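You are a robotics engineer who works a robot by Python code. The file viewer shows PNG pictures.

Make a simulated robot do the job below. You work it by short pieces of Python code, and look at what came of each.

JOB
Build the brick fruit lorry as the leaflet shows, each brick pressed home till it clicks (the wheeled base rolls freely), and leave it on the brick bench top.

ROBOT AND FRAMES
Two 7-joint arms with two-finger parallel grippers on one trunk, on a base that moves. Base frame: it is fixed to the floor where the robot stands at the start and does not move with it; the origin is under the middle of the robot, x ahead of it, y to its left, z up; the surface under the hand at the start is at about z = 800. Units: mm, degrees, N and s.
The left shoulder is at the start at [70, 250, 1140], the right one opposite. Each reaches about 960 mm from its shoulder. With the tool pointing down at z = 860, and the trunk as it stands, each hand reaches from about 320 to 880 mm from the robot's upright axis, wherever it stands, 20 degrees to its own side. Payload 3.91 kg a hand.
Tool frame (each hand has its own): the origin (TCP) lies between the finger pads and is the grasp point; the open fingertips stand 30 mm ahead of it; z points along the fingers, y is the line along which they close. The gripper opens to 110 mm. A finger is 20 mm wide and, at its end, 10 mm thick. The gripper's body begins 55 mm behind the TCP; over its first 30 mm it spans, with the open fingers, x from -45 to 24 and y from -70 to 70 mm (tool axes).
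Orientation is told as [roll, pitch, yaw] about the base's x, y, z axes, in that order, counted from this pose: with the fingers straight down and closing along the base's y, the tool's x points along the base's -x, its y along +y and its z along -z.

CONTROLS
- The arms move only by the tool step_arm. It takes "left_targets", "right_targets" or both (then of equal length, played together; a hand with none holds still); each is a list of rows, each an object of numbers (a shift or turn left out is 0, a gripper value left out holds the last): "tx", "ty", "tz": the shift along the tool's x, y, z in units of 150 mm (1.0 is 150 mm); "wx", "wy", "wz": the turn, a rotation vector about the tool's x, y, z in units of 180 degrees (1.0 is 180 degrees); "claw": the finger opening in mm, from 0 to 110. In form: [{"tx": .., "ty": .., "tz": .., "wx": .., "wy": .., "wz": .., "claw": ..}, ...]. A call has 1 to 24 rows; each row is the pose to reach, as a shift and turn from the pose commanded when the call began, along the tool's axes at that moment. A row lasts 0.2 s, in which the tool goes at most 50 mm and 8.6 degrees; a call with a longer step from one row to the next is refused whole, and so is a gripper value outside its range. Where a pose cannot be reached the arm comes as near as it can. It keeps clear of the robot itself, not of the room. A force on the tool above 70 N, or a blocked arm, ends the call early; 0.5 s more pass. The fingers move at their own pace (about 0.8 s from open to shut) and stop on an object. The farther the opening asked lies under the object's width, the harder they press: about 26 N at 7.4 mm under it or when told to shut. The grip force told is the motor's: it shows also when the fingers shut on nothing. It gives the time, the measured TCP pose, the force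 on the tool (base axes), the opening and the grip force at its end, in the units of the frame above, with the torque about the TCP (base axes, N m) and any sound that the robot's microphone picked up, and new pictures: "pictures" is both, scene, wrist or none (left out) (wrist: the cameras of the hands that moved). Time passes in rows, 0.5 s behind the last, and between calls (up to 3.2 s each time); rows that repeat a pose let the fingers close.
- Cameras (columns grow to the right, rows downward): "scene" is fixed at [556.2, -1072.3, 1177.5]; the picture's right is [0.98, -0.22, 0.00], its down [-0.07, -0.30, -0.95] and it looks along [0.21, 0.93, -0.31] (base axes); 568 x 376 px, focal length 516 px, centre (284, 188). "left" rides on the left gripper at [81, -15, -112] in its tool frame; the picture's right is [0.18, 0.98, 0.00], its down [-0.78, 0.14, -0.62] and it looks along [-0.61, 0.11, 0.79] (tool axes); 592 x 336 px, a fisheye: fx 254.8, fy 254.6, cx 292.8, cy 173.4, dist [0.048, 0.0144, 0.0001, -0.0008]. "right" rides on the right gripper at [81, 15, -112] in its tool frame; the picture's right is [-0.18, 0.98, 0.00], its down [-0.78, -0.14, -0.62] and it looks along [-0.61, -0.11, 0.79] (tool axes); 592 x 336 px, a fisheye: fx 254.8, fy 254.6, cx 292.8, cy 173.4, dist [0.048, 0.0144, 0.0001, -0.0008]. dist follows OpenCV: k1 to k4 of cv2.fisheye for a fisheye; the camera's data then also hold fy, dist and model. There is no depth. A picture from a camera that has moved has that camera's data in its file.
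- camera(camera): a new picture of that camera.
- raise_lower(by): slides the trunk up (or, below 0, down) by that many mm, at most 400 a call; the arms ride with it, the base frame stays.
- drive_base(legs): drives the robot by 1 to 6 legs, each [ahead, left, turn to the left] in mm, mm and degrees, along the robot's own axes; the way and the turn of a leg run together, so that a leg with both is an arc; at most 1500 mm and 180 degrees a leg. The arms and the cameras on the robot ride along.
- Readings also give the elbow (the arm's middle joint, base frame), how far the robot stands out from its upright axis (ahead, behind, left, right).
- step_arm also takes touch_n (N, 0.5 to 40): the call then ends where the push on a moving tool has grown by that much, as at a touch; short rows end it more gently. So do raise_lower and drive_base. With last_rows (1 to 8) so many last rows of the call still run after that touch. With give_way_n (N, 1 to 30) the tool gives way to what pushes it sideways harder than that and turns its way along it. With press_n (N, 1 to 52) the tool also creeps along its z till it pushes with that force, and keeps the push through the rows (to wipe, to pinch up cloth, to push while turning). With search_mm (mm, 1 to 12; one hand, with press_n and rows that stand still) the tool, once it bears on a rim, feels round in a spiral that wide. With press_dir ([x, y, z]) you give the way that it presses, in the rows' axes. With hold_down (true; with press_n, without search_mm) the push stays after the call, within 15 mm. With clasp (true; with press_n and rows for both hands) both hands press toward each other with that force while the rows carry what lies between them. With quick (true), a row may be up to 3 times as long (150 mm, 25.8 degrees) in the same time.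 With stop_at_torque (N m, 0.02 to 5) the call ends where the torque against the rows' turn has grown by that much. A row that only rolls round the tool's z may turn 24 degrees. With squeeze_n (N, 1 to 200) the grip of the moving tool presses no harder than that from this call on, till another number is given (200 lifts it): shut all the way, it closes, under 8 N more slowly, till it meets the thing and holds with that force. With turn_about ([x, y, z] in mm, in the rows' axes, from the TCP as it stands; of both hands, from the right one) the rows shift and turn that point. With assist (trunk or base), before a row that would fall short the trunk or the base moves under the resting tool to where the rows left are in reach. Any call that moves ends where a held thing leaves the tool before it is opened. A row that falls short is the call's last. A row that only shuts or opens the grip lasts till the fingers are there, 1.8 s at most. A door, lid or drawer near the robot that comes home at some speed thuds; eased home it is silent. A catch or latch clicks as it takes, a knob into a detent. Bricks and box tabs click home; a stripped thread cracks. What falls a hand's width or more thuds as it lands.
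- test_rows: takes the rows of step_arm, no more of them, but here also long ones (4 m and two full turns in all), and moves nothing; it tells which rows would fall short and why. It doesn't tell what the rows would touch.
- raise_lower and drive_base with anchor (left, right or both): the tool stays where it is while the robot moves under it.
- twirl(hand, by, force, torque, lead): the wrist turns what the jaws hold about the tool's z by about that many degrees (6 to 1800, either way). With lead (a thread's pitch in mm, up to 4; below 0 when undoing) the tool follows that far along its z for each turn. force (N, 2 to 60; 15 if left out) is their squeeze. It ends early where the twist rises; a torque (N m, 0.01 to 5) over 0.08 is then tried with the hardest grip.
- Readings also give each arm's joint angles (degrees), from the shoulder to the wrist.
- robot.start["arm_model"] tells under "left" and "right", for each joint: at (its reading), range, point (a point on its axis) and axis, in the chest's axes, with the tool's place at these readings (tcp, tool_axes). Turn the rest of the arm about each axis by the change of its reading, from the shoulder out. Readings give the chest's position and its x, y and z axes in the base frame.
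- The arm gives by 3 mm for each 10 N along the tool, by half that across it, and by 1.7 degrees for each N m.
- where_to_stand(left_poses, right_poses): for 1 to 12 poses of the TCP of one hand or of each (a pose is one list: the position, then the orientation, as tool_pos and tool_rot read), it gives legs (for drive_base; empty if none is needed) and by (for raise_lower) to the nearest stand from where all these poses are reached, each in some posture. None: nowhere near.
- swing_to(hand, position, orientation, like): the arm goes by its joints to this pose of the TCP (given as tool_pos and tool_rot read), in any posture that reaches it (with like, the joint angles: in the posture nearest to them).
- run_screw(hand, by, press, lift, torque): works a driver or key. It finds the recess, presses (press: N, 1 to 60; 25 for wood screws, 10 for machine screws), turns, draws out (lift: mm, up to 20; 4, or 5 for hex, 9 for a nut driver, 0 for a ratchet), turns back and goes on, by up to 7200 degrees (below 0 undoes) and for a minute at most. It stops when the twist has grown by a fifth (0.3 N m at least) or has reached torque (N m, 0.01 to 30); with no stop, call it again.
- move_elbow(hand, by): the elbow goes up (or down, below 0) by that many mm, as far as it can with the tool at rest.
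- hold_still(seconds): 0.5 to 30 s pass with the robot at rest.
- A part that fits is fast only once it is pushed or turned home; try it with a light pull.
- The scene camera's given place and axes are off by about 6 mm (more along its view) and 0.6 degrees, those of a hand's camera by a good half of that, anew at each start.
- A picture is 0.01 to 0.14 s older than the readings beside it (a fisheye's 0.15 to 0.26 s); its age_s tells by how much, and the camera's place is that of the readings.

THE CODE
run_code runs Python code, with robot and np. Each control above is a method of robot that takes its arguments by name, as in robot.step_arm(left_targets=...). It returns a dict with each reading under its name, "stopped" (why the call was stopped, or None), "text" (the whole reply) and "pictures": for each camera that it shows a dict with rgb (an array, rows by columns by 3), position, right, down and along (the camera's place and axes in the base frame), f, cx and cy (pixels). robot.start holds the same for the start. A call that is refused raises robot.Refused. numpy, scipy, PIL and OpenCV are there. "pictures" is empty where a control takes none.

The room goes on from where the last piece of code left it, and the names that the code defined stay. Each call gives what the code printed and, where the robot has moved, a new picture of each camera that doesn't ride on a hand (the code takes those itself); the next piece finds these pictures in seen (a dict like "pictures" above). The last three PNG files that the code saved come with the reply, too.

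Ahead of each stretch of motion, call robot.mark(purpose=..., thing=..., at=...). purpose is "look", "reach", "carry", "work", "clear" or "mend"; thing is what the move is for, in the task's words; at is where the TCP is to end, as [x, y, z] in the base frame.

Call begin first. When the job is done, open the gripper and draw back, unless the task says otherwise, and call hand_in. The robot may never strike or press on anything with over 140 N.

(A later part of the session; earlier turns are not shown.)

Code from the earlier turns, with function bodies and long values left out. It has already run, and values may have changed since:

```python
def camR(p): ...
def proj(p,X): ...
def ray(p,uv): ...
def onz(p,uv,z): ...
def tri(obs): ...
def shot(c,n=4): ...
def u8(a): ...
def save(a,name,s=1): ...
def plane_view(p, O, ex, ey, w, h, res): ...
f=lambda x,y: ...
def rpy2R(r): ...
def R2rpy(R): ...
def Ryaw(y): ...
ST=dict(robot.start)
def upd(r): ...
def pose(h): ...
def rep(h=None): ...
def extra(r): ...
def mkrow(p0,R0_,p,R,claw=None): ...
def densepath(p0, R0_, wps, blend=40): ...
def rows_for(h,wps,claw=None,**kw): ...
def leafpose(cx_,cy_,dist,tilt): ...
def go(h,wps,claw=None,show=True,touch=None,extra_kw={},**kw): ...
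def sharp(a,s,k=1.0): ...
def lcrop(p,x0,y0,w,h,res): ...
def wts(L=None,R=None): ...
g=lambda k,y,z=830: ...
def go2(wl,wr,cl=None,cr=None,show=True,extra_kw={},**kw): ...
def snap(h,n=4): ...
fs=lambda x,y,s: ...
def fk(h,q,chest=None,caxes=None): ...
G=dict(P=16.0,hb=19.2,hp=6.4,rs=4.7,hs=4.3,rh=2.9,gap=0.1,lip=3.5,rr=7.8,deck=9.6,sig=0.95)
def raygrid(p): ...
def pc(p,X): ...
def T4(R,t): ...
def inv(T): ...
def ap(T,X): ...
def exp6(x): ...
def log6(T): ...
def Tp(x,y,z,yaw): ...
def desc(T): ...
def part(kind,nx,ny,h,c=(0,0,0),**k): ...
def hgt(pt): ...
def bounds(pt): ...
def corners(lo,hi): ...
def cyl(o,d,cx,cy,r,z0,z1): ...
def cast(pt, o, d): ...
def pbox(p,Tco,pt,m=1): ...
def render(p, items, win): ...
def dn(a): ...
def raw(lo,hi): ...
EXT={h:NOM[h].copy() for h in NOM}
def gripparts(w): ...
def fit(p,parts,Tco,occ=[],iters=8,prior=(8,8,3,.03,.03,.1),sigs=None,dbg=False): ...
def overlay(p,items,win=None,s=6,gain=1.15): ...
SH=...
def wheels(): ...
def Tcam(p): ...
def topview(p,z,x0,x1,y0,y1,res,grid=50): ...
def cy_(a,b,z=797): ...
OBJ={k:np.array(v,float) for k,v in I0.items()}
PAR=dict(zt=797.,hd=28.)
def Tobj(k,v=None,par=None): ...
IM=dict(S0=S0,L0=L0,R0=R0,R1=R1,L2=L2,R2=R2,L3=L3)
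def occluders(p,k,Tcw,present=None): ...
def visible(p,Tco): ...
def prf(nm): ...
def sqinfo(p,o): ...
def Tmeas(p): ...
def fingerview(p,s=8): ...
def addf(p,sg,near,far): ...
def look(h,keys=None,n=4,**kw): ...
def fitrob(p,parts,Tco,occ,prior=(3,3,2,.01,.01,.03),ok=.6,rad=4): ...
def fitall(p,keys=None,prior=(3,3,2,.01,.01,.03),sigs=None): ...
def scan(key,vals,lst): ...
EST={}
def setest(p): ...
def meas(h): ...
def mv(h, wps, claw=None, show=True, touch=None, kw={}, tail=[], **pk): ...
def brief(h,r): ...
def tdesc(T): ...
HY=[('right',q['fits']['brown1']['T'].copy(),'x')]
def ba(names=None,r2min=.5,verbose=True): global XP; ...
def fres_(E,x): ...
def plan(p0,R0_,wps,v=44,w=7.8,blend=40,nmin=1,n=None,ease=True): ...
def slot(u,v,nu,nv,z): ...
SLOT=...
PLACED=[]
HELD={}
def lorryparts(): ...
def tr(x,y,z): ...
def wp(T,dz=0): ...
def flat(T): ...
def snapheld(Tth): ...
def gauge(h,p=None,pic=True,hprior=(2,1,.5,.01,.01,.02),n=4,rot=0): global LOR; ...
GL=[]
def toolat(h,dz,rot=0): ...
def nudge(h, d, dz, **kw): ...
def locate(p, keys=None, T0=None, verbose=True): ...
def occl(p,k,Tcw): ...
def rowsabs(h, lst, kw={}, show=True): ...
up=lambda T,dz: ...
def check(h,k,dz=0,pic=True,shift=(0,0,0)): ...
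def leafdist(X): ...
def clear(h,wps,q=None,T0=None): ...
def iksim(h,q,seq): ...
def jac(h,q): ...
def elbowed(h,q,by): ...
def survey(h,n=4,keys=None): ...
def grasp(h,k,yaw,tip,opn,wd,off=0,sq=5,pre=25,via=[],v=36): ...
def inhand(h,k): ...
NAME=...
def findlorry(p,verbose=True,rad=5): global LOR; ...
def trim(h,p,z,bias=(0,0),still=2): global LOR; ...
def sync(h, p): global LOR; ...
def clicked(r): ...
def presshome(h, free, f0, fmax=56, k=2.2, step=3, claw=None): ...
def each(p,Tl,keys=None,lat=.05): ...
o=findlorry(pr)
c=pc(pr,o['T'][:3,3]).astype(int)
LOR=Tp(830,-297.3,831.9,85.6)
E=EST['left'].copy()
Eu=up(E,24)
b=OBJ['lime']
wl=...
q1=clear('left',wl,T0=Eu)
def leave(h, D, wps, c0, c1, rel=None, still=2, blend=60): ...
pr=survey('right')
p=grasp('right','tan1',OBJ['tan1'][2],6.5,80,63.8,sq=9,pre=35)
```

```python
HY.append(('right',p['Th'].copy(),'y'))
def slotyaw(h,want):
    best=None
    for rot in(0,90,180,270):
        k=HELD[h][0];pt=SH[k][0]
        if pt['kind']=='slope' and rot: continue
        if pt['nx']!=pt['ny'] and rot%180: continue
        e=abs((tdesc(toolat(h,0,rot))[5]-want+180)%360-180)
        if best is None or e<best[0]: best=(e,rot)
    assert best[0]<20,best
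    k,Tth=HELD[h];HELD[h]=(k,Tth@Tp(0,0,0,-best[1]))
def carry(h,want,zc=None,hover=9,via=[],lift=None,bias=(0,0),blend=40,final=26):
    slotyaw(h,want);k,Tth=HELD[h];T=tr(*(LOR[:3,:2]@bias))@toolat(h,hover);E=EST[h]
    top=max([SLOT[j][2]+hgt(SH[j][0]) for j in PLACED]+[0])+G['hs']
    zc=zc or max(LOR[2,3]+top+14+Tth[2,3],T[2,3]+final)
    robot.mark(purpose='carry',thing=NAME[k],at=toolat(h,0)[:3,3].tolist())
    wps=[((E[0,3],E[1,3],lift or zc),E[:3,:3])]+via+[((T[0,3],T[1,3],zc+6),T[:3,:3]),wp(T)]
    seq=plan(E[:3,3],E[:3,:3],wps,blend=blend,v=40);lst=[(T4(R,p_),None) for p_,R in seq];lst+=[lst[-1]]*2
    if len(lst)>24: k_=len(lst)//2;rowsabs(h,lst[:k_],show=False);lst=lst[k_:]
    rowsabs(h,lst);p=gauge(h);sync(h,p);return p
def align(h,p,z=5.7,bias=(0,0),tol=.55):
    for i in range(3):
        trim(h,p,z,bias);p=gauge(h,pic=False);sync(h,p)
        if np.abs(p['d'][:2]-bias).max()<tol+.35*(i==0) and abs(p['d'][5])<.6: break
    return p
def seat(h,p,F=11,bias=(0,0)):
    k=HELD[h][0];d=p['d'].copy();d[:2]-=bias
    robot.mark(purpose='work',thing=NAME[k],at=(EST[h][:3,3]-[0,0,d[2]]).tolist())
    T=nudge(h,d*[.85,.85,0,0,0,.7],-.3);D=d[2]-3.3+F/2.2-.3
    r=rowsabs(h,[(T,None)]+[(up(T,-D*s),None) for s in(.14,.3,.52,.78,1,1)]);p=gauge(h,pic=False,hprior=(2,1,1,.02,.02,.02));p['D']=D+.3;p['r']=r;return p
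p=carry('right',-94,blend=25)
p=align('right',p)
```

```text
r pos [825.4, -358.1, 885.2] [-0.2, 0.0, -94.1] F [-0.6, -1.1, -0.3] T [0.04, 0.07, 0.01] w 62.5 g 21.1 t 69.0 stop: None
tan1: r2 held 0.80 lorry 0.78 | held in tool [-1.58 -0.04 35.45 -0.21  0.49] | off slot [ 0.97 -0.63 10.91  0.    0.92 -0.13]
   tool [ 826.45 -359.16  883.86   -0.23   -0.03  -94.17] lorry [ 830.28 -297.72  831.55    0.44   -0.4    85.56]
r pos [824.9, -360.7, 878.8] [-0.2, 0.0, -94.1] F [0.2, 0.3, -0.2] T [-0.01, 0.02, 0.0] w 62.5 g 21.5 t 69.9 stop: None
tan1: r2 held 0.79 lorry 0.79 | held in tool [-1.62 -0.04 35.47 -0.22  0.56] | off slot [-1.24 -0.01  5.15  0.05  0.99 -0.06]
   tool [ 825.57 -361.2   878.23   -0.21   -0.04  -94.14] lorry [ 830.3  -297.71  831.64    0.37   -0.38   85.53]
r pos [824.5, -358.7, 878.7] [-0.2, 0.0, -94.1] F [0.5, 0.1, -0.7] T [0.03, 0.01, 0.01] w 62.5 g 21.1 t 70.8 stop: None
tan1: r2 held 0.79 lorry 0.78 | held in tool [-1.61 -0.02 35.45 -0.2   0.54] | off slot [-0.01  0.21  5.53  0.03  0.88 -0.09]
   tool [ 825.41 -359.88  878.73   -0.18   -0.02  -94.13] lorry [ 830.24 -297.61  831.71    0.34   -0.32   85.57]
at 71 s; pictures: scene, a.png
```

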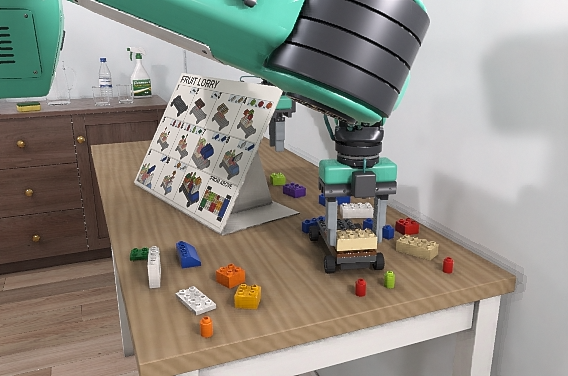

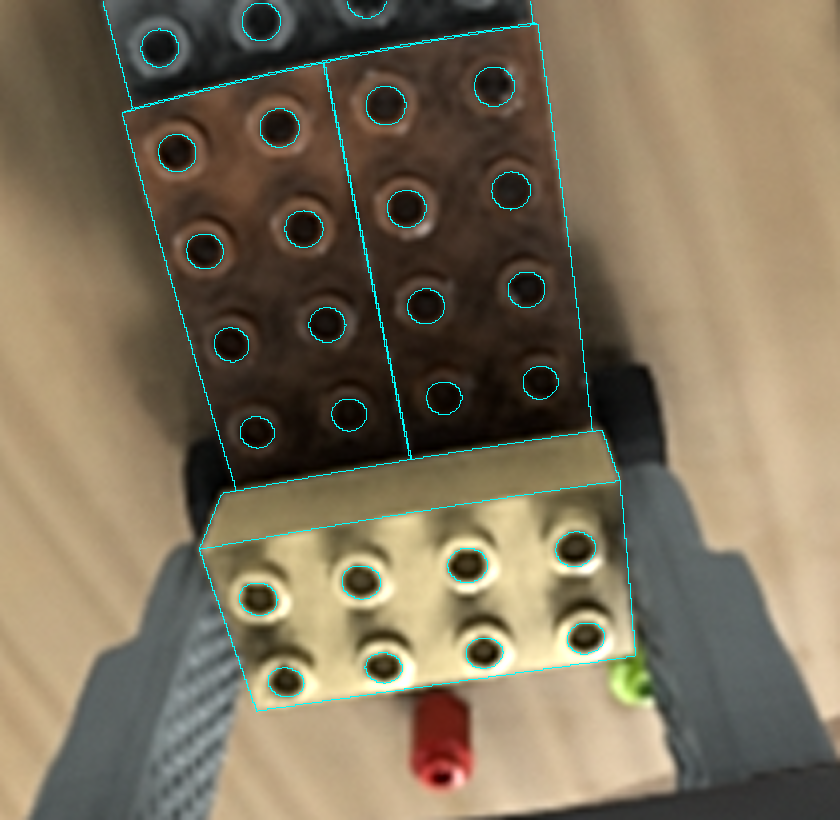

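```python
def finish(h,p,f0,fmax=50,claw=None,bias=(0,0),F=11):
    p=seat(h,p,F=F,bias=bias);d=p['d'];k=HELD[h][0]
    if clicked(p['r']): return True,p['D']-(p['d'][2]*0)-5.5+0,p
    if d[2]>4.1 or np.abs(d[:2]).max()>.9: print('NOT SEATED');return False,0,p
    Fz=ST[h+'_contact_force'][2]
    ok,D=presshome(h,d[2]-.3,f0-Fz,fmax=fmax,claw=claw);p=gauge(h,pic=False,hprior=(2,1,2,.02,.02,.02));return ok,D,p
ok,D,p=finish('right',p,26,claw=50);print(ok,D)
```

```text
r pos [825.2, -359.5, 876.7] [-0.1, 0.1, -93.6] F [-1.2, 0.4, 11.0] T [-0.03, 0.02, -0.03] w 62.5 g 21.8 t 72.3 stop: None
tan1: r2 held 0.79 lorry 0.78 | held in tool [-1.67 -0.05 35.46 -0.26  0.69] | off slot [-0.11  0.16  3.47  0.13  0.9  -0.12]
r pos [825.4, -357.2, 873.0] [0.1, 0.2, -93.6] F [-2.5, 0.6, 26.3] T [0.01, 0.11, -0.04] w 62.5 g 21.6 t 73.3 stop: None
  >> heard: click
tan1: r2 held 0.79 lorry 0.56 | held in tool [-1.63 -0.09 35.18 -0.34  0.57] | off slot [ 0.02 -0.11 -3.18 -0.25  0.7  -0.19]
True 9.991388747844484
at 74 s; pictures: scene
```

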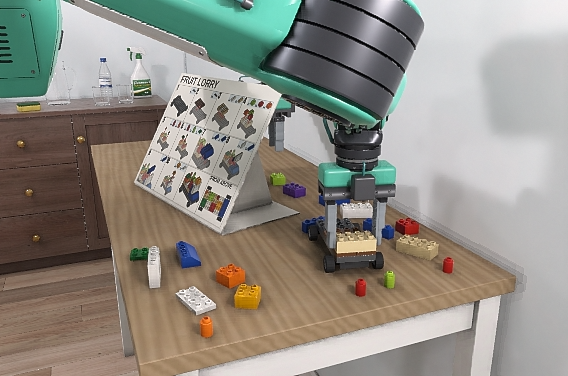

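```python
def W(p):
    q=dict(p);T=p['Tw'];q.update(position=T[:3,3],right=T[:3,0],down=T[:3,1],along=T[:3,2]);return q
E_=np.array([onz(W(IM['L10']),fs(*uv,2),800) for uv in[(0,212),(400,311),(750,393),(1120,471)]]+[onz(W(IM['R2']),fs(*uv,3),800) for uv in[(1500,0),(1530,270)]]);print(E_)
c=np.polyfit(E_[:,1],E_[:,0],1);nw=np.array([1,-c[0],0]);nw/=np.linalg.norm(nw);EDGE=(E_@nw).mean();print(nw,E_@nw)
print('floor line',[onz(W(IM['R2']),fs(*uv,3),0)@nw for uv in[(1243,400),(1268,500)]],'baseboard top',[onz(W(IM['R2']),fs(*uv,3),80)@nw for uv in[(1262,395),(1295,535)]])
for k in('white','red','tan2','rround2','blue1a','blue24'): print(k,round(EDGE-np.r_[OBJ[k][:2],0]@nw),end='; ')
S4=snap('scene');Tcw=inv(IM['S0']['Tw']);Tt=meas('right')
im=overlay(S4,[(Tcw@Tt,raw([-45,-70,-85],[24,70,-55]))],win=(295,100,425,270),s=6);save(im,'a.png')
```

```text
[[1043.22 -292.65  800.  ]
 [ 991.01   32.22  800.  ]
 [ 954.3   250.55  800.  ]
 [ 854.38  788.39  800.  ]
 [1045.4  -294.22  800.  ]
 [1067.24 -435.3   800.  ]]
[0.99 0.17 0.  ] [977.89 981.94 983.07 976.49 979.78 977.2 ]
floor line [np.float64(982.4507366546952), np.float64(978.7140514041505)] baseboard top [np.float64(997.7275078142585), np.float64(996.2987529481413)]
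white 97; red 54; tan2 92; rround2 90; blue1a 108; blue24 103;
at 74 s; pictures: a.png
```

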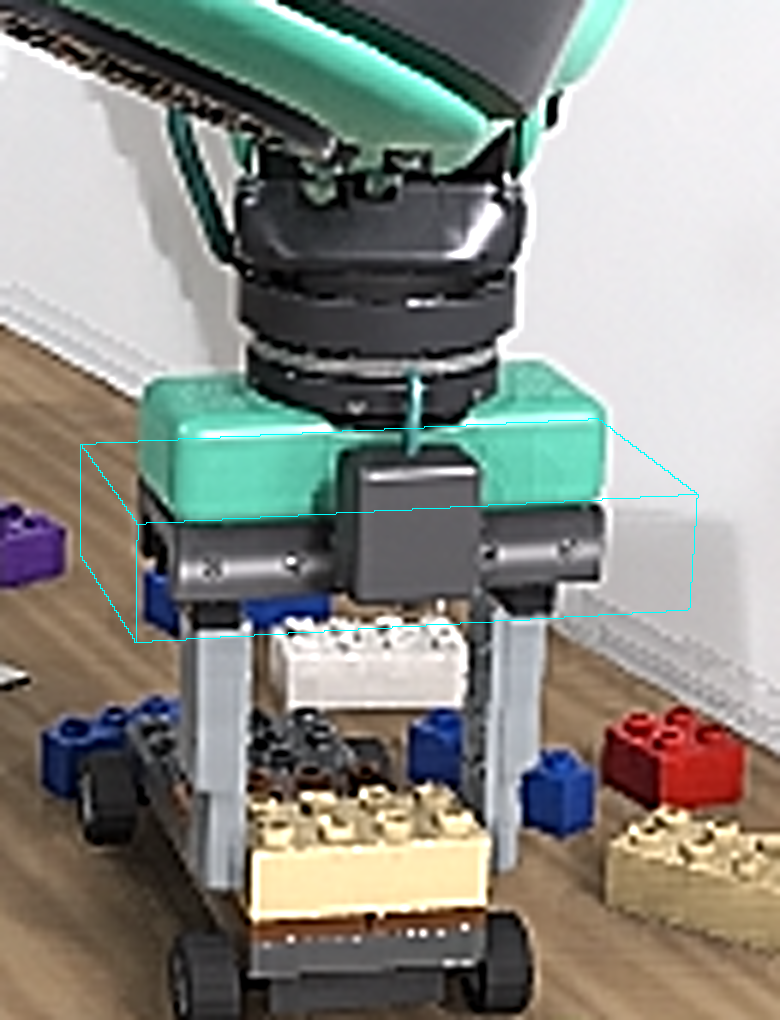

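```python
def gauge(h,p=None,pic=True,hprior=(2,1,.5,.01,.01,.02),n=4):
    k,Tth=HELD[h]
    if p is None: p=snap(h,n)
    Tct=inv(EXT[h]);Tcw=Tct@inv(Tmeas(p));Th=Tct@Tth;Tl=Tcw@LOR;lp=lorryparts()
    if ST[h+'_contact_force'][2]>6: Tl=Tcw@tr(*(LOR[:3,0]*((inv(LOR@tr(*SLOT[k]))@inv(Tcw)@Th)[0,3])))@LOR
    oth=[(Tcw@Tobj(j),SH[j][0]) for j in OBJ if j not in PLACED and j!=k and j!='base' and not any(j==v[0] for v in HELD.values()) and np.linalg.norm(OBJ[j][:2]-LOR[:2,3])<170 and (Tcw@Tobj(j))[2,3]>40]
    oh=fit(p,SH[k],Th,occ=[(Tl,q) for q in lp[1:] if q['c'][2]+hgt(q)>SLOT[k][2]+1],prior=hprior,sigs=[1.5,0,0,0,0])
    if oh is not None and oh['r2']>.45: Th=oh['T']
    ol=fitrob(p,lp,Tl,[(Th,SH[k][0])]+[(Tl,q) for q in wheels()]+oth,prior=(3,3,2,.004,.004,.03),ok=.65)
    ol=fit(p,lp,ol['T'],[(Th,SH[k][0])]+[(ol['T'],q) for q in wheels()]+oth,prior=(3,3,2,.004,.004,.03),sigs=[0,0]);Tl=ol['T']
    rel=inv(Tl@tr(*SLOT[k]))@Th;d=desc(rel);d[5]=0 if SH[k][0]['kind']=='round' else (d[5]+45)%90-45
    print(f"{k}: r2 {oh['r2'] if oh else -1:.2f}/{ol['r2']:.2f} held",tdesc(EXT[h]@Th)[:3],'| off',d)
    p['Tl']=Tl;p['Th']=Th;p['d']=d;p['hk']=k;p['r2']=(oh['r2'] if oh else -1,ol['r2'])
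    if pic: gpic(p)
    GL.append(p);return p
def gpic(p,name='a.png',s=3):
    c=pc(p,p['Th'][:3,3]).astype(int);win=(max(c[0]-105,0),0,min(c[0]+105,592),205)
    save(overlay(p,[(p['Th'],SH[p['hk']][0])]+[(p['Tl'],q) for q in lorryparts()],win=win,s=s,gain=1.25),name)
def brief(h,r):
    print(h[0],ST[h+'_tool_pos'],'F',ST[h+'_contact_force'],'w',ST[h+'_width'],'g',ST[h+'_grasp_force'],'t',ST['time_s'],r['stopped'] or '')
    for l in r['text'].split('\n'):
        if not l.startswith(('time_s','left_','right_','trunk travel','robot x','stands out','chest ','left joints allow','right joints allow')): print('  >>',l)
def ease_seq(p0,R0_,wps,blend=40,v=42):
    # flowing path whose last 12 mm are taken slowly
    pe,Re=wps[-1];pe=np.array(pe,float);pp=np.array(wps[-2][0],float) if len(wps)>1 else p0;u=(pp-pe)/np.linalg.norm(pp-pe)
    seq=plan(p0,R0_,wps[:-1]+[(pe+u*3,Re)],blend=blend,v=v)
    return seq+[(pe+u*.8,Re),(pe,Re)]
def runlist(h,lst):
    while len(lst)>24:
        k_=min(24,len(lst)-8);r=rowsabs(h,lst[:k_],show=False);lst=lst[k_:]
        if r['stopped']: brief(h,r);raise RuntimeError('stopped')
    r=rowsabs(h,lst)
    if r['stopped']: raise RuntimeError('stopped')
    return r
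def release_rows(h,rel):
    # unload, open by a little
    k,Tth=HELD.pop(h);PLACED.append(k);E=EST[h].copy();D=max(ST[h+'_contact_force'][2]/2.2-.3,0);n=max(2,int(np.ceil(D/4.5)))
    lst=[(up(E,D*(1-(1-(i+1)/n)**1.6)),None) for i in range(n)];Eu=up(E,D)
    return lst+[(Eu,rel),(up(Eu,.7),rel)],up(Eu,.7)
def lortop(): return LOR[2,3]+max([SLOT[j][2]+hgt(SH[j][0]) for j in PLACED]+[0])+G['hs']
def nextgrasp(h,rel,k,yaw,tip,opn,wd,off=0,via=[],sq=9,close=True,zc=None,test=False,hover=0):
    prev=HELD[h][0] if h in HELD else None
    if prev and not test: lst,Eu=release_rows(h,rel)
    else: lst,Eu=[],up(EST[h],max(ST[h+'_contact_force'][2]/2.2,0))
    b=OBJ[k];R=Ryaw(yaw);tgt=np.array([b[0],b[1],PAR['zt']+30+tip+hover])-R@[off,0,0];zc=zc or max(lortop()+30+16,Eu[2,3]+28)
    wps=[((Eu[0,3],Eu[1,3],zc+8),Eu[:3,:3])]+via+[((tgt[0],tgt[1],max(zc,tgt[2]+20)),R),(tgt,R)]
    if test: clear(h,wps,T0=Eu);return
    if prev:
        robot.mark(purpose='clear',thing=NAME[prev],at=[Eu[0,3],Eu[1,3],zc])
    seq=ease_seq(Eu[:3,3],Eu[:3,:3],wps,blend=25);i0=next(i for i,(p_,R_) in enumerate(seq) if p_[2]>zc-14)
    rows=[(T4(R_,p_),rel if i<=i0 and prev else opn) for i,(p_,R_) in enumerate(seq)]
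    if prev: runlist(h,lst+rows[:i0+1]);rows=rows[i0+1:]
    robot.mark(purpose='reach',thing=NAME[k],at=tgt.tolist())
    T=rows[-1][0];rows+=[(T,opn)]+([(T,wd-sq)]*3 if close else [(T,opn)])
    runlist(h,rows)
    return inhand(h,k) if close else survey(h)
nextgrasp('right',72,'white',OBJ['white'][2]-180,6.5,80,63.8,test=True)
```

```text
right forearm axis-leaflet min 141 end 141 hand min 83 end q [  66.    4.  -90.   54. -109.   75.  -19.] elbow [ 732. -427. 1127.] err 0.0
at 74 s; pictures: none, as the robot has not moved
```

```python
p=nextgrasp('right',72,'white',OBJ['white'][2]-180,6.5,80,63.8)
o=findlorry(p)
def carry(h,want,zc=None,hover=9,via=[],lift=None,bias=(0,0),blend=28,final=26):
    slotyaw(h,want);k,Tth=HELD[h];T=tr(*(LOR[:3,:2]@bias))@toolat(h,hover);E=EST[h]
    zc=zc or max(lortop()+14+Tth[2,3],T[2,3]+final)
    robot.mark(purpose='carry',thing=NAME[k],at=toolat(h,0)[:3,3].tolist())
    wps=[((E[0,3],E[1,3],lift or zc),E[:3,:3])]+via+[((T[0,3],T[1,3],zc+6),T[:3,:3]),wp(T)]
    lst=[(T4(R,p_),None) for p_,R in ease_seq(E[:3,3],E[:3,:3],wps,blend=blend,v=40)];lst+=[lst[-1]]*2
    runlist(h,lst);p=gauge(h,pic=False);gpic(p,'b.png');sync(h,p);return p
```

```text
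r [830.0, -344.7, 915.4] F [0.7, 0.4, -0.5] w 71.8 g 0.1 t 75.7 
r [914.0, -120.6, 837.0] F [0.3, -0.8, -0.4] w 62.3 g 26.0 t 79.4 
R16 tool [ 914.39 -120.94  836.47    0.04   -0.2   -99.12] aim [ 916.94 -122.13  836.32] 2 | held r2 0.82 [  -1.63   -0.03   37.3     0.01    0.56 -179.92] by map [ 0.    0.   36.64]
lorry not seen
at 79 s; pictures: scene, a.png
```

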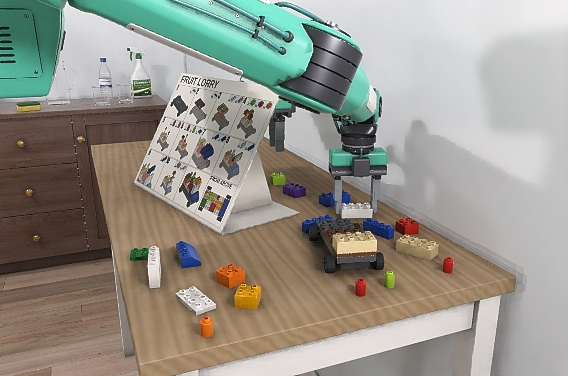

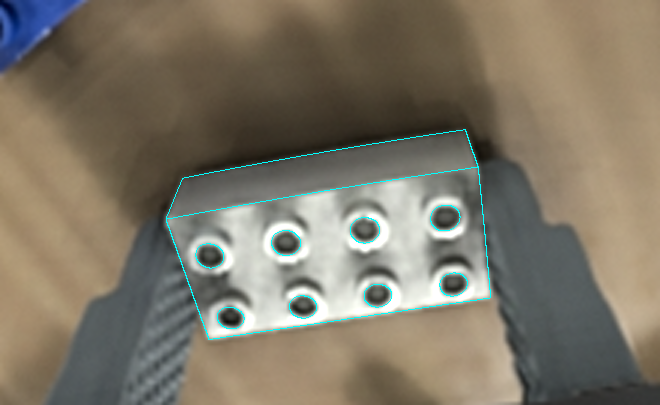

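```python
p=carry('right',-94,bias=(4.5,0))
p=align('right',p,bias=(.3,0))
```

```text
r [830.0, -323.6, 884.6] F [-0.2, 0.7, 0.4] w 62.3 g 25.8 t 82.5 
white: r2 0.79/0.82 held [-1.33 -0.08 37.43] | off [ 3.92 -2.54  9.41 -0.37 -0.09 -0.48]
   tool [ 830.61 -323.84  884.95   -0.07   -0.09  -94.37] lorry [ 829.7  -297.    831.75    0.48   -0.04   85.98]
r [826.9, -328.3, 880.1] F [-0.5, 0.8, -0.3] w 62.3 g 25.3 t 83.4 
white: r2 0.78/0.82 held [-1.34 -0.04 37.37] | off [-0.36  0.78  5.02 -0.28  0.12  0.  ]
   tool [ 826.93 -328.16  880.61   -0.09   -0.16  -93.86] lorry [ 829.68 -297.35  831.86    0.37   -0.08   86.02]
at 83 s; pictures: scene, b.png
```

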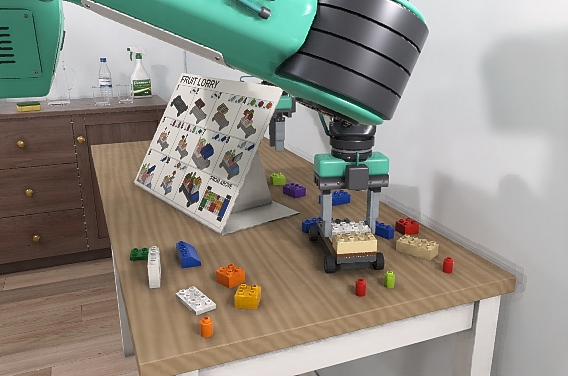

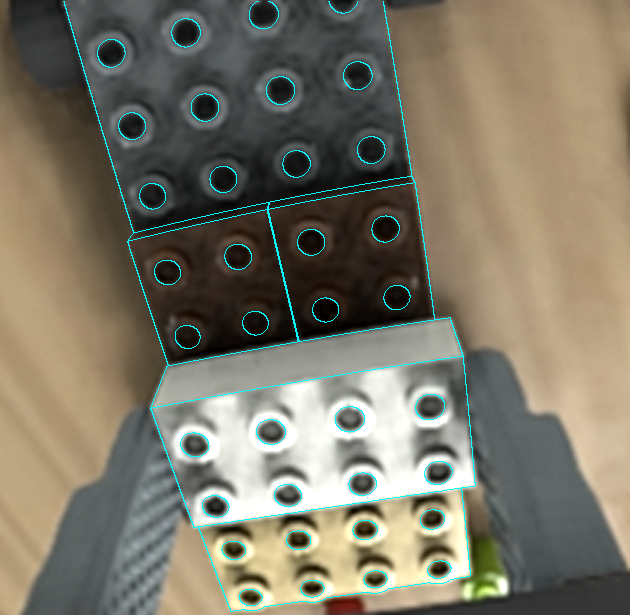

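```python
def seat(h,p,F=11,bias=(0,0)):
    k=HELD[h][0];d=p['d'].copy();d[:2]-=bias
    robot.mark(purpose='work',thing=NAME[k],at=(EST[h][:3,3]-[0,0,d[2]]).tolist())
    T=nudge(h,d*[.8,.8,0,0,0,.7],-.2);D=d[2]-3.3+F/2.2-.2
    r=rowsabs(h,[(T,None)]+[(up(T,-D*s),None) for s in(.1,.26,.5,.78,1,1)]);p=gauge(h,pic=False,hprior=(2,1,1,.02,.02,.02));p['D']=D+.2;p['r']=r;return p
def finish(h,p,f0,fmax=50,claw=None,bias=(0,0),F=11):
    p=seat(h,p,F=F,bias=bias);d=p['d'];k=HELD[h][0]
    if clicked(p['r']): print('CLICK');return True,p
    if d[2]>4.1 or np.abs(d[:2]).max()>.9: print('NOT SEATED');return False,p
    Fz=ST[h+'_contact_force'][2]
    ok,D=presshome(h,max(d[2]-.3,0),f0-Fz,fmax=fmax,claw=claw);p=gauge(h,pic=False,hprior=(2,1,2,.02,.02,.02));print('CLICK' if ok else 'NO CLICK');return ok,p
ok,p=finish('right',p,26,bias=(-.1,0))
```

```text
r [827.1, -327.7, 877.8] F [-1.1, 0.1, 9.3] w 62.3 g 25.7 t 85.0 
white: r2 0.78/0.82 held [-1.36 -0.08 37.4 ] | off [-0.06 -0.01  3.25 -0.2   0.01  0.05]
r [827.5, -325.7, 874.9] F [-3.4, 1.3, 25.5] w 62.3 g 25.8 t 86.2 
  >> heard: click
white: r2 0.78/0.80 held [-1.47 -0.11 37.35] | off [-0.15 -0.01 -0.19 -0.08  0.17  0.07]
CLICK
at 86 s; pictures: scene
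```

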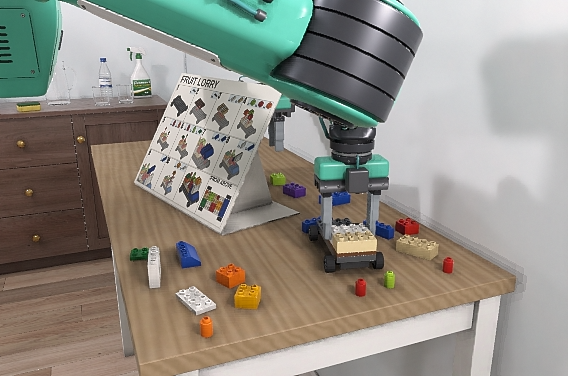

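```python
nextgrasp('right',72,'tan2',OBJ['tan2'][2],6.5,78,63.8,test=True)
p=nextgrasp('right',72,'tan2',OBJ['tan2'][2],6.5,78,63.8);print(ST['right_joint angles'])
o=findlorry(p)
```

```text
right forearm axis-leaflet min 236 end 293 hand min 130 end q [  71.   27.  -97.   68. -100.   69. -166.] elbow [ 734. -583. 1164.] err 0.0
r [835.1, -325.3, 912.4] F [-0.1, -0.1, 0.2] w 72.4 g 0.0 t 88.1 
r [954.9, -319.6, 836.6] F [-0.4, 0.1, 0.5] w 62.7 g 21.4 t 93.9 
R17 tool [ 955.39 -320.31  836.3     0.05    0.22   38.71] aim [ 956.03 -320.39  836.33] 5 | held r2 0.76 [-0.01 -0.07 36.56 -0.12 -0.93 -0.11] by map [ 0.    0.   36.47]
[70.8, 27.0, -97.4, 68.9, -101.0, 69.1, -164.6]
lorry r2 0.84 [ 829.67 -296.97  832.11    0.06    0.1    86.01]
at 94 s; pictures: scene, a.png
```

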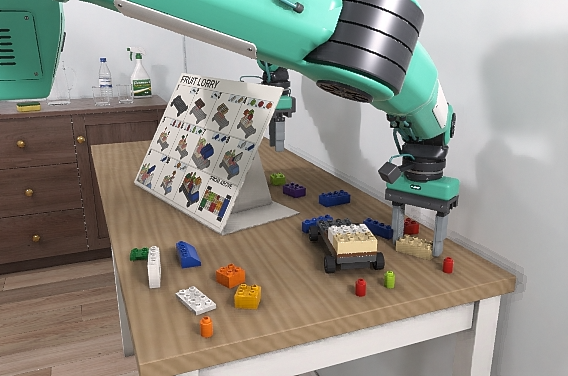

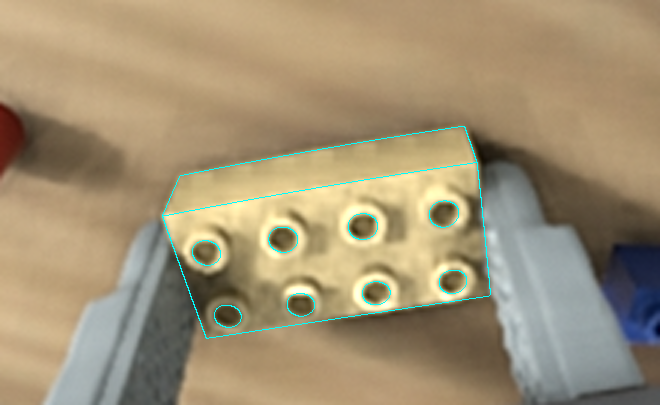

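```python
def carry(h,want,zc=None,hover=9,via=[],lift=None,bias=(0,0),blend=28,final=26):
    slotyaw(h,want);k,Tth=HELD[h];T=tr(*(LOR[:3,:2]@bias))@toolat(h,hover);E=EST[h]
    zc=zc or max(lortop()+14+Tth[2,3],T[2,3]+final)
    robot.mark(purpose='carry',thing=NAME[k],at=toolat(h,0)[:3,3].tolist())
    wps=[((E[0,3],E[1,3],lift or zc),E[:3,:3])]+via+[((T[0,3],T[1,3],zc+6),T[:3,:3]),wp(T)]
    lst=[(T4(R,p_),None) for p_,R in ease_seq(E[:3,3],E[:3,:3],wps,blend=blend,v=40)];lst+=[lst[-1]]*3
    runlist(h,lst);p=gauge(h,pic=False);gpic(p,'b.png');sync(h,p);return p
def trim(h,p,z,bias=(0,0),still=2):
    d=p['d'].copy();d[0]-=bias[0];d[1]-=bias[1];d[:2]*=.92
    T=nudge(h,d,0);T2=up(T,z-d[2])
    return rowsabs(h,[(up(T,min(0,(z-d[2])*.3)),None),(T2,None)]+[(T2,None)]*still)
def place(h,want,f0,far=(0,0),near=(0,0),fmax=50,F=11,**kw):
    p=carry(h,want,bias=far,**kw)
    if min(p['r2'])<.55 or np.abs(p['d'][:2]-far).max()>5: print('CHECK');return False,p
    p=align(h,p,bias=near,z=6)
    if min(p['r2'])<.55 or np.abs(p['d'][:2]-near).max()>1: print('CHECK2');return False,p
    return finish(h,p,f0,fmax=fmax,bias=np.array(near)*.3,F=F)
ok,p=place('right',-94,26,far=(4,0),near=(.3,0))
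```

```text
r [830.7, -292.9, 883.9] F [0.6, -0.2, 0.3] w 62.7 g 20.8 t 100.1 
tan2: r2 0.79/0.81 held [ 0.38 -0.09 36.37] | off [5.08 0.02 9.51 0.16 0.8  0.42]
   tool [ 830.59 -292.28  883.64   -0.36   -0.26  -93.5 ] lorry [ 829.85 -297.01  831.34    0.35   -0.33   85.89]
r [829.9, -297.6, 879.8] F [-0.2, 0.5, 0.3] w 62.7 g 21.0 t 101.0 
tan2: r2 0.78/0.80 held [ 0.28 -0.1  36.4 ] | off [ 0.79 -0.14  6.98  0.35  0.35 -0.22]
   tool [ 830.79 -296.66  881.12   -0.39    0.19  -94.  ] lorry [ 830.23 -296.97  831.35    0.21   -0.15   86.05]
r [829.9, -295.3, 876.8] F [-2.7, -0.1, 13.3] w 62.7 g 20.8 t 102.6 
tan2: r2 0.78/0.82 held [ 0.16 -0.12 36.46] | off [-0.05 -0.01  3.37 -0.01  0.32  0.03]
r [830.9, -296.3, 874.1] F [-4.4, 0.7, 24.2] w 62.7 g 21.6 t 103.5 
  >> heard: click
tan2: r2 0.78/0.80 held [ 0.19 -0.07 36.01] | off [ 0.   -0.1   0.27 -0.04  0.52  0.12]
CLICK
at 104 s; pictures: scene, b.png
```

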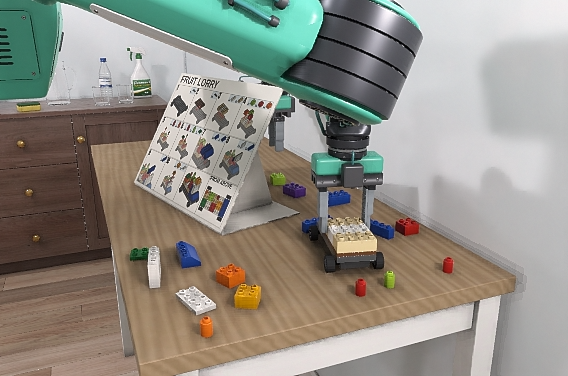

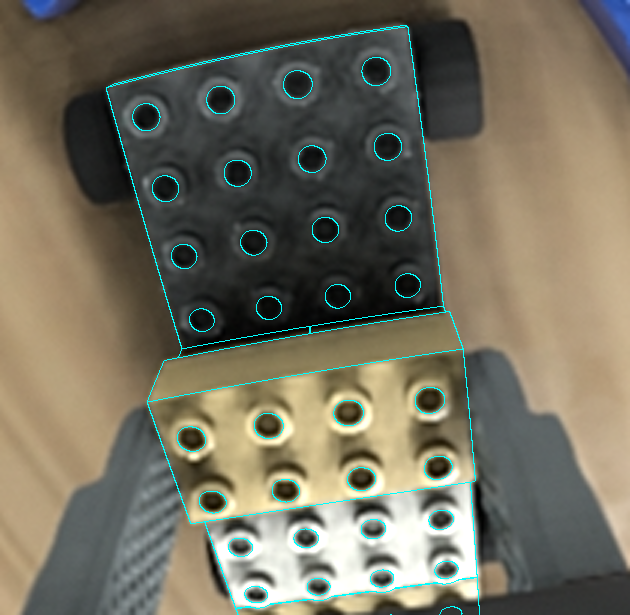

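```python
p=nextgrasp('right',72,'orange',OBJ['orange'][2]-90,7.5,48,31.8)
o=findlorry(p)
ok,p=place('right',-4,16)
```

```text
r [814.9, -303.2, 913.1] F [0.1, 0.2, 0.3] w 71.6 g 0.0 t 105.6 
r [625.6, -355.9, 836.6] F [-0.1, 0.4, -0.6] w 30.7 g 20.6 t 108.7 
R18 tool [ 626.3  -356.71  836.99   -0.12    0.13  -56.7 ] aim [ 627.43 -355.49  837.33] 4 | held r2 0.71 [ -0.05  -0.09  37.2    0.58   0.1  -89.8 ] by map [ 0.    0.   37.16]
lorry r2 0.8 [ 831.27 -296.45  831.41    0.22    0.15   85.67]
r [842.7, -359.0, 903.8] F [-0.2, 1.1, 0.3] w 30.7 g 20.2 t 112.4 
orange: r2 0.65/0.78 held [-0.18 -0.19 37.44] | off [ 1.08 -0.88  7.98 -0.54 -0.04 -0.18]
   tool [ 842.79 -359.94  903.13    0.05    0.2    -3.92] lorry [ 830.36 -296.21  832.03    0.23    0.14   85.89]
r [843.5, -362.0, 901.8] F [-0.5, 0.0, -0.4] w 30.7 g 20.4 t 113.3 
orange: r2 0.67/0.79 held [-0.23 -0.08 37.55] | off [-0.34 -0.68  6.1  -0.5  -0.32 -0.05]
   tool [ 842.51 -361.61  901.35    0.09    0.24   -3.91] lorry [ 830.4  -296.32  832.03    0.3     0.15   85.87]
r [842.9, -359.2, 897.4] F [-0.3, 1.0, 8.0] w 30.7 g 21.1 t 114.8 
orange: r2 0.67/0.80 held [-0.59 -0.1  37.74] | off [-0.06 -1.11  1.83 -1.35 -0.51  0.05]
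NOT SEATED
at 115 s; pictures: scene, a.png, b.png
```

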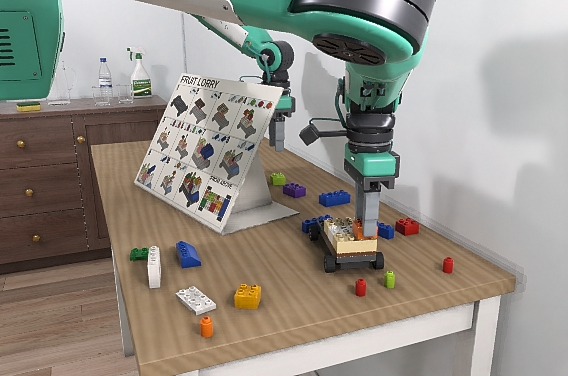

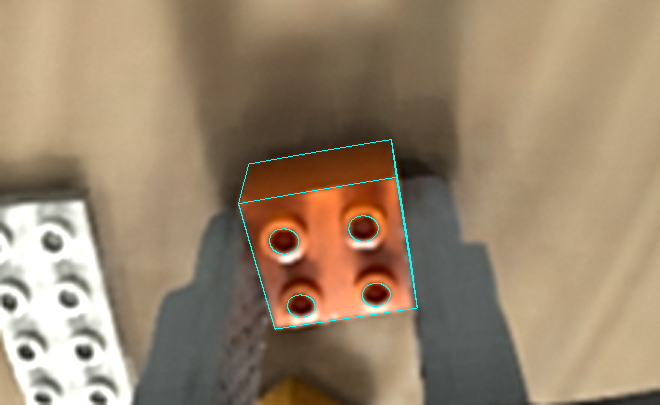

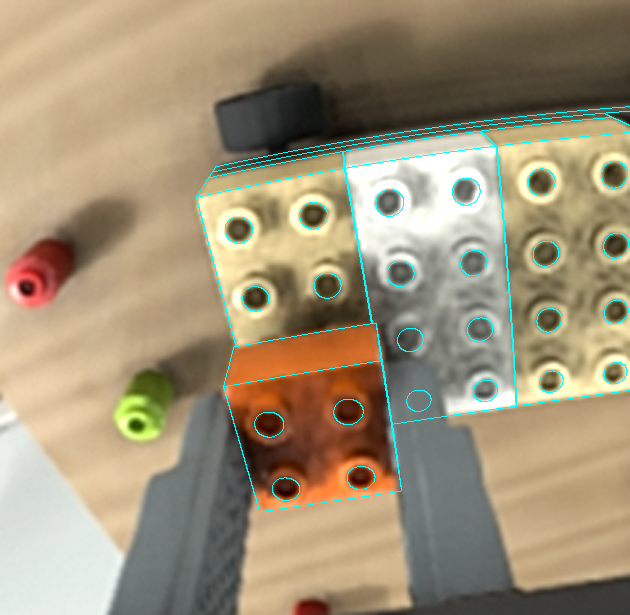

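```python
ok,D=presshome('right',2.3,7,fmax=32);p=gauge('right',hprior=(2,.3,.3,.004,.004,.02));print(ok)
```

```text
r [842.4, -358.8, 895.3] F [-0.2, 0.8, 15.2] w 30.7 g 20.6 t 115.6 
  >> heard: click
orange: r2 0.62/0.80 held [ 0.01 -0.02 37.28] | off [ 0.02 -0.52 -0.78 -0.4  -0.42 -0.13]
True
at 116 s; pictures: scene, a.png
```

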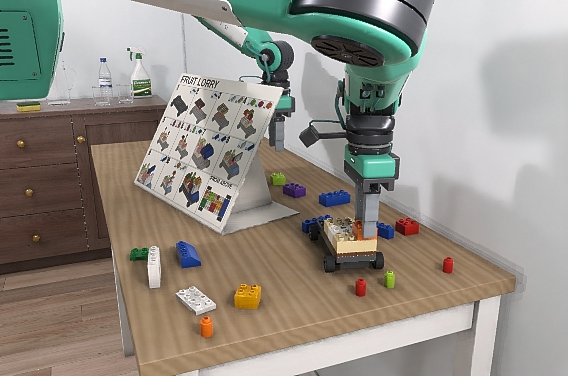

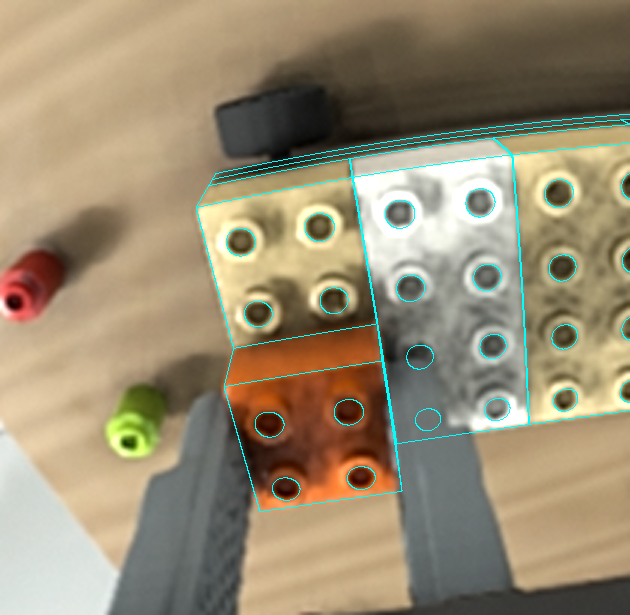

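```python
nextgrasp('right',40,'red',OBJ['red'][2],7.5,48,31.8,off=-1,test=True)
p=nextgrasp('right',40,'red',OBJ['red'][2],7.5,48,31.8,off=-1,via=[((930,-270,935),Ryaw(8))])
o=findlorry(p)
```

```text
right forearm axis-leaflet min 244 end 244 hand min 161 end q [  72.   13.  -98.   54.  -97.   69. -139.] elbow [ 750. -490. 1160.] err 0.0
r [853.2, -347.8, 935.6] F [0.1, 0.1, -0.1] w 39.6 g 0.1 t 117.6 
r [977.5, -227.6, 837.0] F [-0.6, 0.6, 0.7] w 30.8 g 20.8 t 120.6 
R19 tool [ 977.28 -228.35  837.01   -0.22    0.24   11.18] aim [ 978.14 -229.01  837.32] 3 | held r2 0.69 [-2.51  0.06 37.48 -0.28 -0.79 -0.01] by map [-1.    0.   37.19]
lorry not seen
at 121 s; pictures: scene, a.png
```

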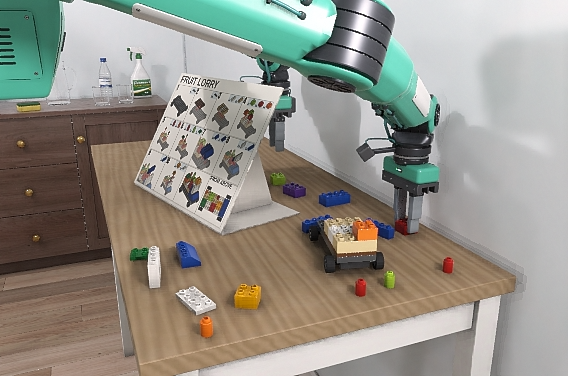

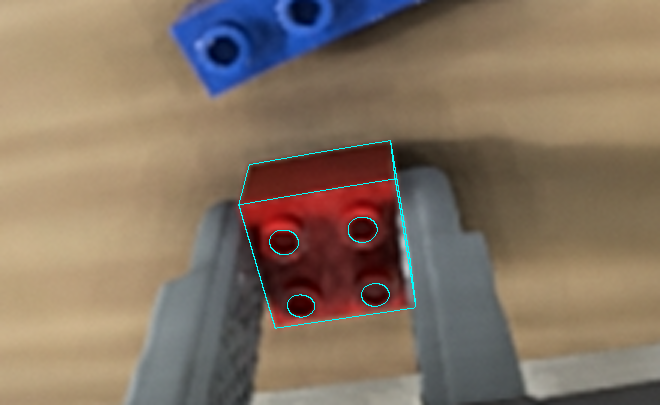

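```python
ZH={'right':37.19}
_inhand=inhand
def inhand(h,k):
    p=_inhand(h,k);ZH[h]=EST[h][2,3]-PAR['zt'];ZB[h]=0;return p
ZB={'right':0,'left':0}
def raydir(p): 
    v=(inv(p['Tl'])@p['Th'])[:3,3]+[0,0,15]-inv(p['Tl'])[:3,3];return v/v[2]
def sync(h,p,w=.6):
    global LOR
    Tw=locate(p,verbose=False);Tt=Tw@inv(EXT[h]);d=desc(Tw@p['Tl']);LOR=Tp(d[0],d[1],PAR['zt']+PAR['hd'],d[5]);EST[h]=T4(EST[h][:3,:3],Tt[:3,3])
    ze=Tt[2,3]-ZH[h]-LOR[2,3]-SLOT[p['hk']][2];ZB[h]=w*(ze-p['d'][2]);p['d'][:3]+=raydir(p)*ZB[h]
    print('   lorry',d[[0,1,2,5]],'n',len(p['fits']),'z by map',round(ze,2),'=> off',p['d'][[0,1,2,5]])
def seat(h,p,F=11,bias=(0,0)):
    k=HELD[h][0];d=p['d'].copy();d[:2]-=bias
    robot.mark(purpose='work',thing=NAME[k],at=(EST[h][:3,3]-[0,0,d[2]]).tolist())
    T=nudge(h,d*[.8,.8,0,0,0,.7],-.2);D=d[2]-3.3+F/2.2-.2
    r=rowsabs(h,[(T,None)]+[(up(T,-D*s),None) for s in(.1,.26,.5,.78,1,1)]);p=gauge(h,pic=False);p['d'][:3]+=raydir(p)*ZB[h];p['r']=r;return p
def finish(h,p,f0,fmax=50,claw=None,bias=(0,0),F=11):
    p=seat(h,p,F=F,bias=bias);d=p['d'];k=HELD[h][0]
    if clicked(p['r']): print('CLICK');return True,p
    if d[2]>4.0 or np.abs(d[:2]).max()>1.0: print('NOT SEATED',d);return False,p
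    Fz=ST[h+'_contact_force'][2]
    ok,D=presshome(h,max(d[2]-.3,0),max(f0-Fz,2),fmax=fmax,claw=claw);p=gauge(h,pic=False);print('CLICK' if ok else 'NO CLICK');return ok,p
ok,p=place('right',-4,15,fmax=32,F=8)
```

```text
r [844.6, -297.9, 904.5] F [0.8, 0.8, -0.3] w 30.8 g 21.1 t 123.5 
red: r2 0.70/0.79 held [-2.53 -0.21 37.95] | off [-1.87 -0.32  9.24 -0.15 -0.01  0.02]
   lorry [ 830.41 -295.26  831.77   85.78] n 5 z by map 9.89 => off [-1.82 -0.09  9.63  0.02]
r [843.4, -295.9, 901.1] F [1.5, -0.5, -0.2] w 30.8 g 20.7 t 124.4 
red: r2 0.72/0.78 held [-2.63 -0.2  38.08] | off [ 0.11 -0.13  5.71 -0.22 -0.09  0.06]
   lorry [ 830.42 -295.36  831.88   85.79] n 5 z by map 6.61 => off [0.18 0.2  6.25 0.06]
r [844.4, -296.1, 895.3] F [-1.3, 0.6, 8.0] w 30.8 g 20.7 t 125.9 
red: r2 0.69/0.78 held [-2.56 -0.17 38.03] | off [-0.19 -0.72  1.74 -0.32 -0.12 -0.18]
r [844.1, -295.7, 895.6] F [-0.2, -0.5, 12.4] w 30.8 g 21.0 t 126.8 
  >> heard: click
red: r2 0.68/0.79 held [-2.33 -0.14 37.82] | off [-0.15 -0.51 -0.82 -0.21 -0.17 -0.18]
CLICK
at 127 s; pictures: scene, b.png
```

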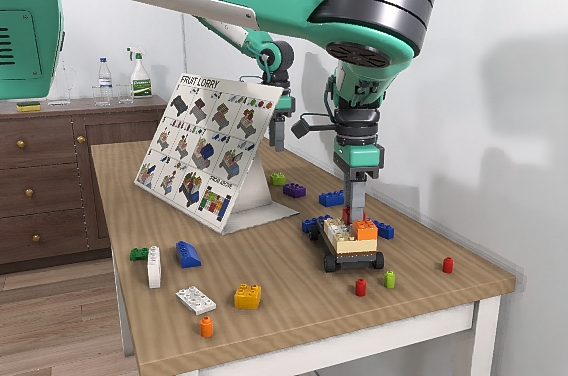

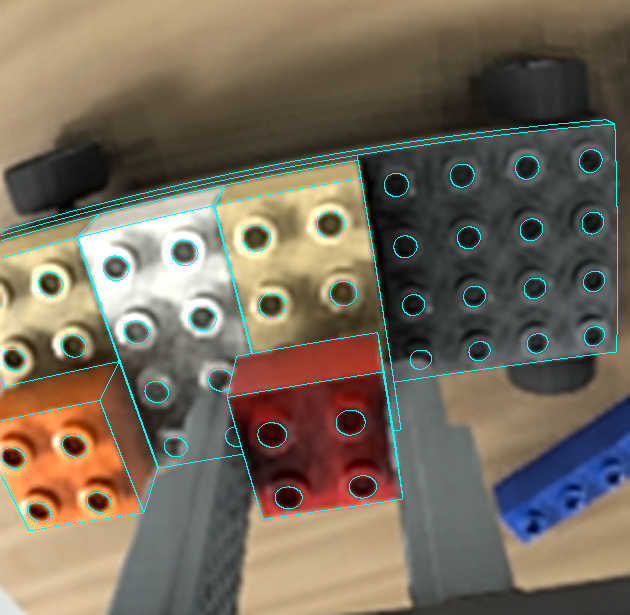

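```python
p=nextgrasp('right',40,'oround',-4,7,32,15.8)
o=findlorry(p)
b=OBJ['lime'];EST['left']=IM['L13']['Tw']@inv(EXT['left']);print(tdesc(EST['left']),ST['left_tool_pos'])
for by in(0,30,50): clear('left',[((b[0],b[1],837.5),Ryaw(b[2]))],q=elbowed('left',ST['left_joint angles'],by))
```

```text
r [831.9, -308.8, 933.8] F [-0.8, -0.5, -0.5] w 39.6 g 0.1 t 129.3 
r [581.0, -491.8, 836.2] F [-0.1, -1.1, 1.8] w 14.6 g 18.9 t 133.6 
R20 tool [ 579.92 -492.24  836.54    0.01    0.15   -3.97] aim [ 580.06 -490.12  836.82] 5 | held r2 0.67 [-0.41 -0.39 36.69 -0.04  0.15 -0.01] by map [ 0.    0.   36.71]
lorry not seen
[801.08 141.46 918.68   0.07  -0.25   3.06] [800.4, 141.5, 919.6]
left forearm axis-leaflet min 94 end 94 hand min 38 end q [  87.   40. -126.   87.  -91.   52. -138.] elbow [ 564.  308. 1256.] err 0.0
left forearm axis-leaflet min 101 end 101 hand min 38 end q [  92.   37. -135.   87.  -85.   46. -139.] elbow [ 581.  293. 1281.] err 0.0
left forearm axis-leaflet min 105 end 105 hand min 38 end q [  95.   34. -141.   87.  -81.   43. -139.] elbow [ 592.  280. 1298.] err 0.0
at 134 s; pictures: scene, a.png
```

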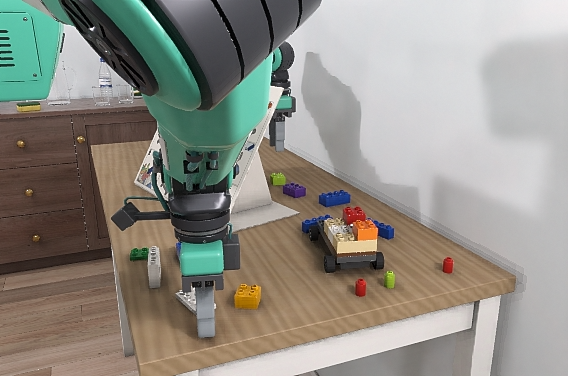

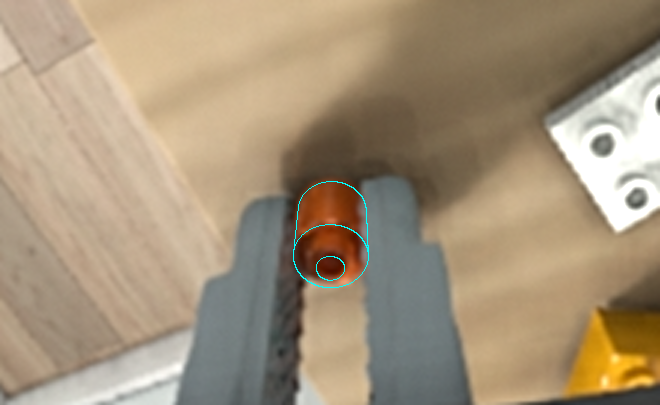

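```python
p=nextgrasp('left',None,'lime',OBJ['lime'][2],7.5,48,31.8,zc=890,close=True) if False else None
def directgrasp(h,k,yaw,tip,opn,wd,off=0,sq=9,via=[]):
    b=OBJ[k];R=Ryaw(yaw);tgt=np.array([b[0],b[1],PAR['zt']+30+tip])-R@[off,0,0];E=EST[h]
    robot.mark(purpose='reach',thing=NAME[k],at=tgt.tolist())
    rows=[(T4(R_,p_),opn) for p_,R_ in ease_seq(E[:3,3],E[:3,:3],via+[(tgt+[0,0,35],R),(tgt,R)],blend=20,v=34)]
    T=rows[-1][0];runlist(h,rows+[(T,opn)]+[(T,wd-sq)]*3);return inhand(h,k)
p=directgrasp('left','lime',OBJ['lime'][2],7.5,48,31.8);print(ST['left_elbow']);HY.append(('left',p['Th'].copy(),None))
slotyaw('left',-4);T=toolat('left',9);E=EST['left']
via=[((850,125,1000),Ryaw(2)),((905,-105,1015),Ryaw(0))]
clear('left',[((E[0,3],E[1,3],900),E[:3,:3])]+via+[(T[:3,3]+[0,0,40],T[:3,:3]),wp(T)])
```

```text
l [803.2, 140.1, 837.7] F [0.3, 0.1, 0.7] w 30.8 g 21.6 t 136.2 
L21 tool [803.77 140.21 837.51   0.2    0.33   2.49] aim [803.29 139.75 837.33] 2 | held r2 0.65 [-0.26  0.01 37.5   0.26 -1.15  1.05] by map [ 0.    0.   37.69]
[563.6, 306.6, 1262.4]
left forearm axis-leaflet min 98 end 134 hand min 40 end q [  87.  -11. -118.   71.  -83.   63. -112.] elbow [ 689.  -18. 1259.] err 0.0
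at 136 s; pictures: scene, a.png
```

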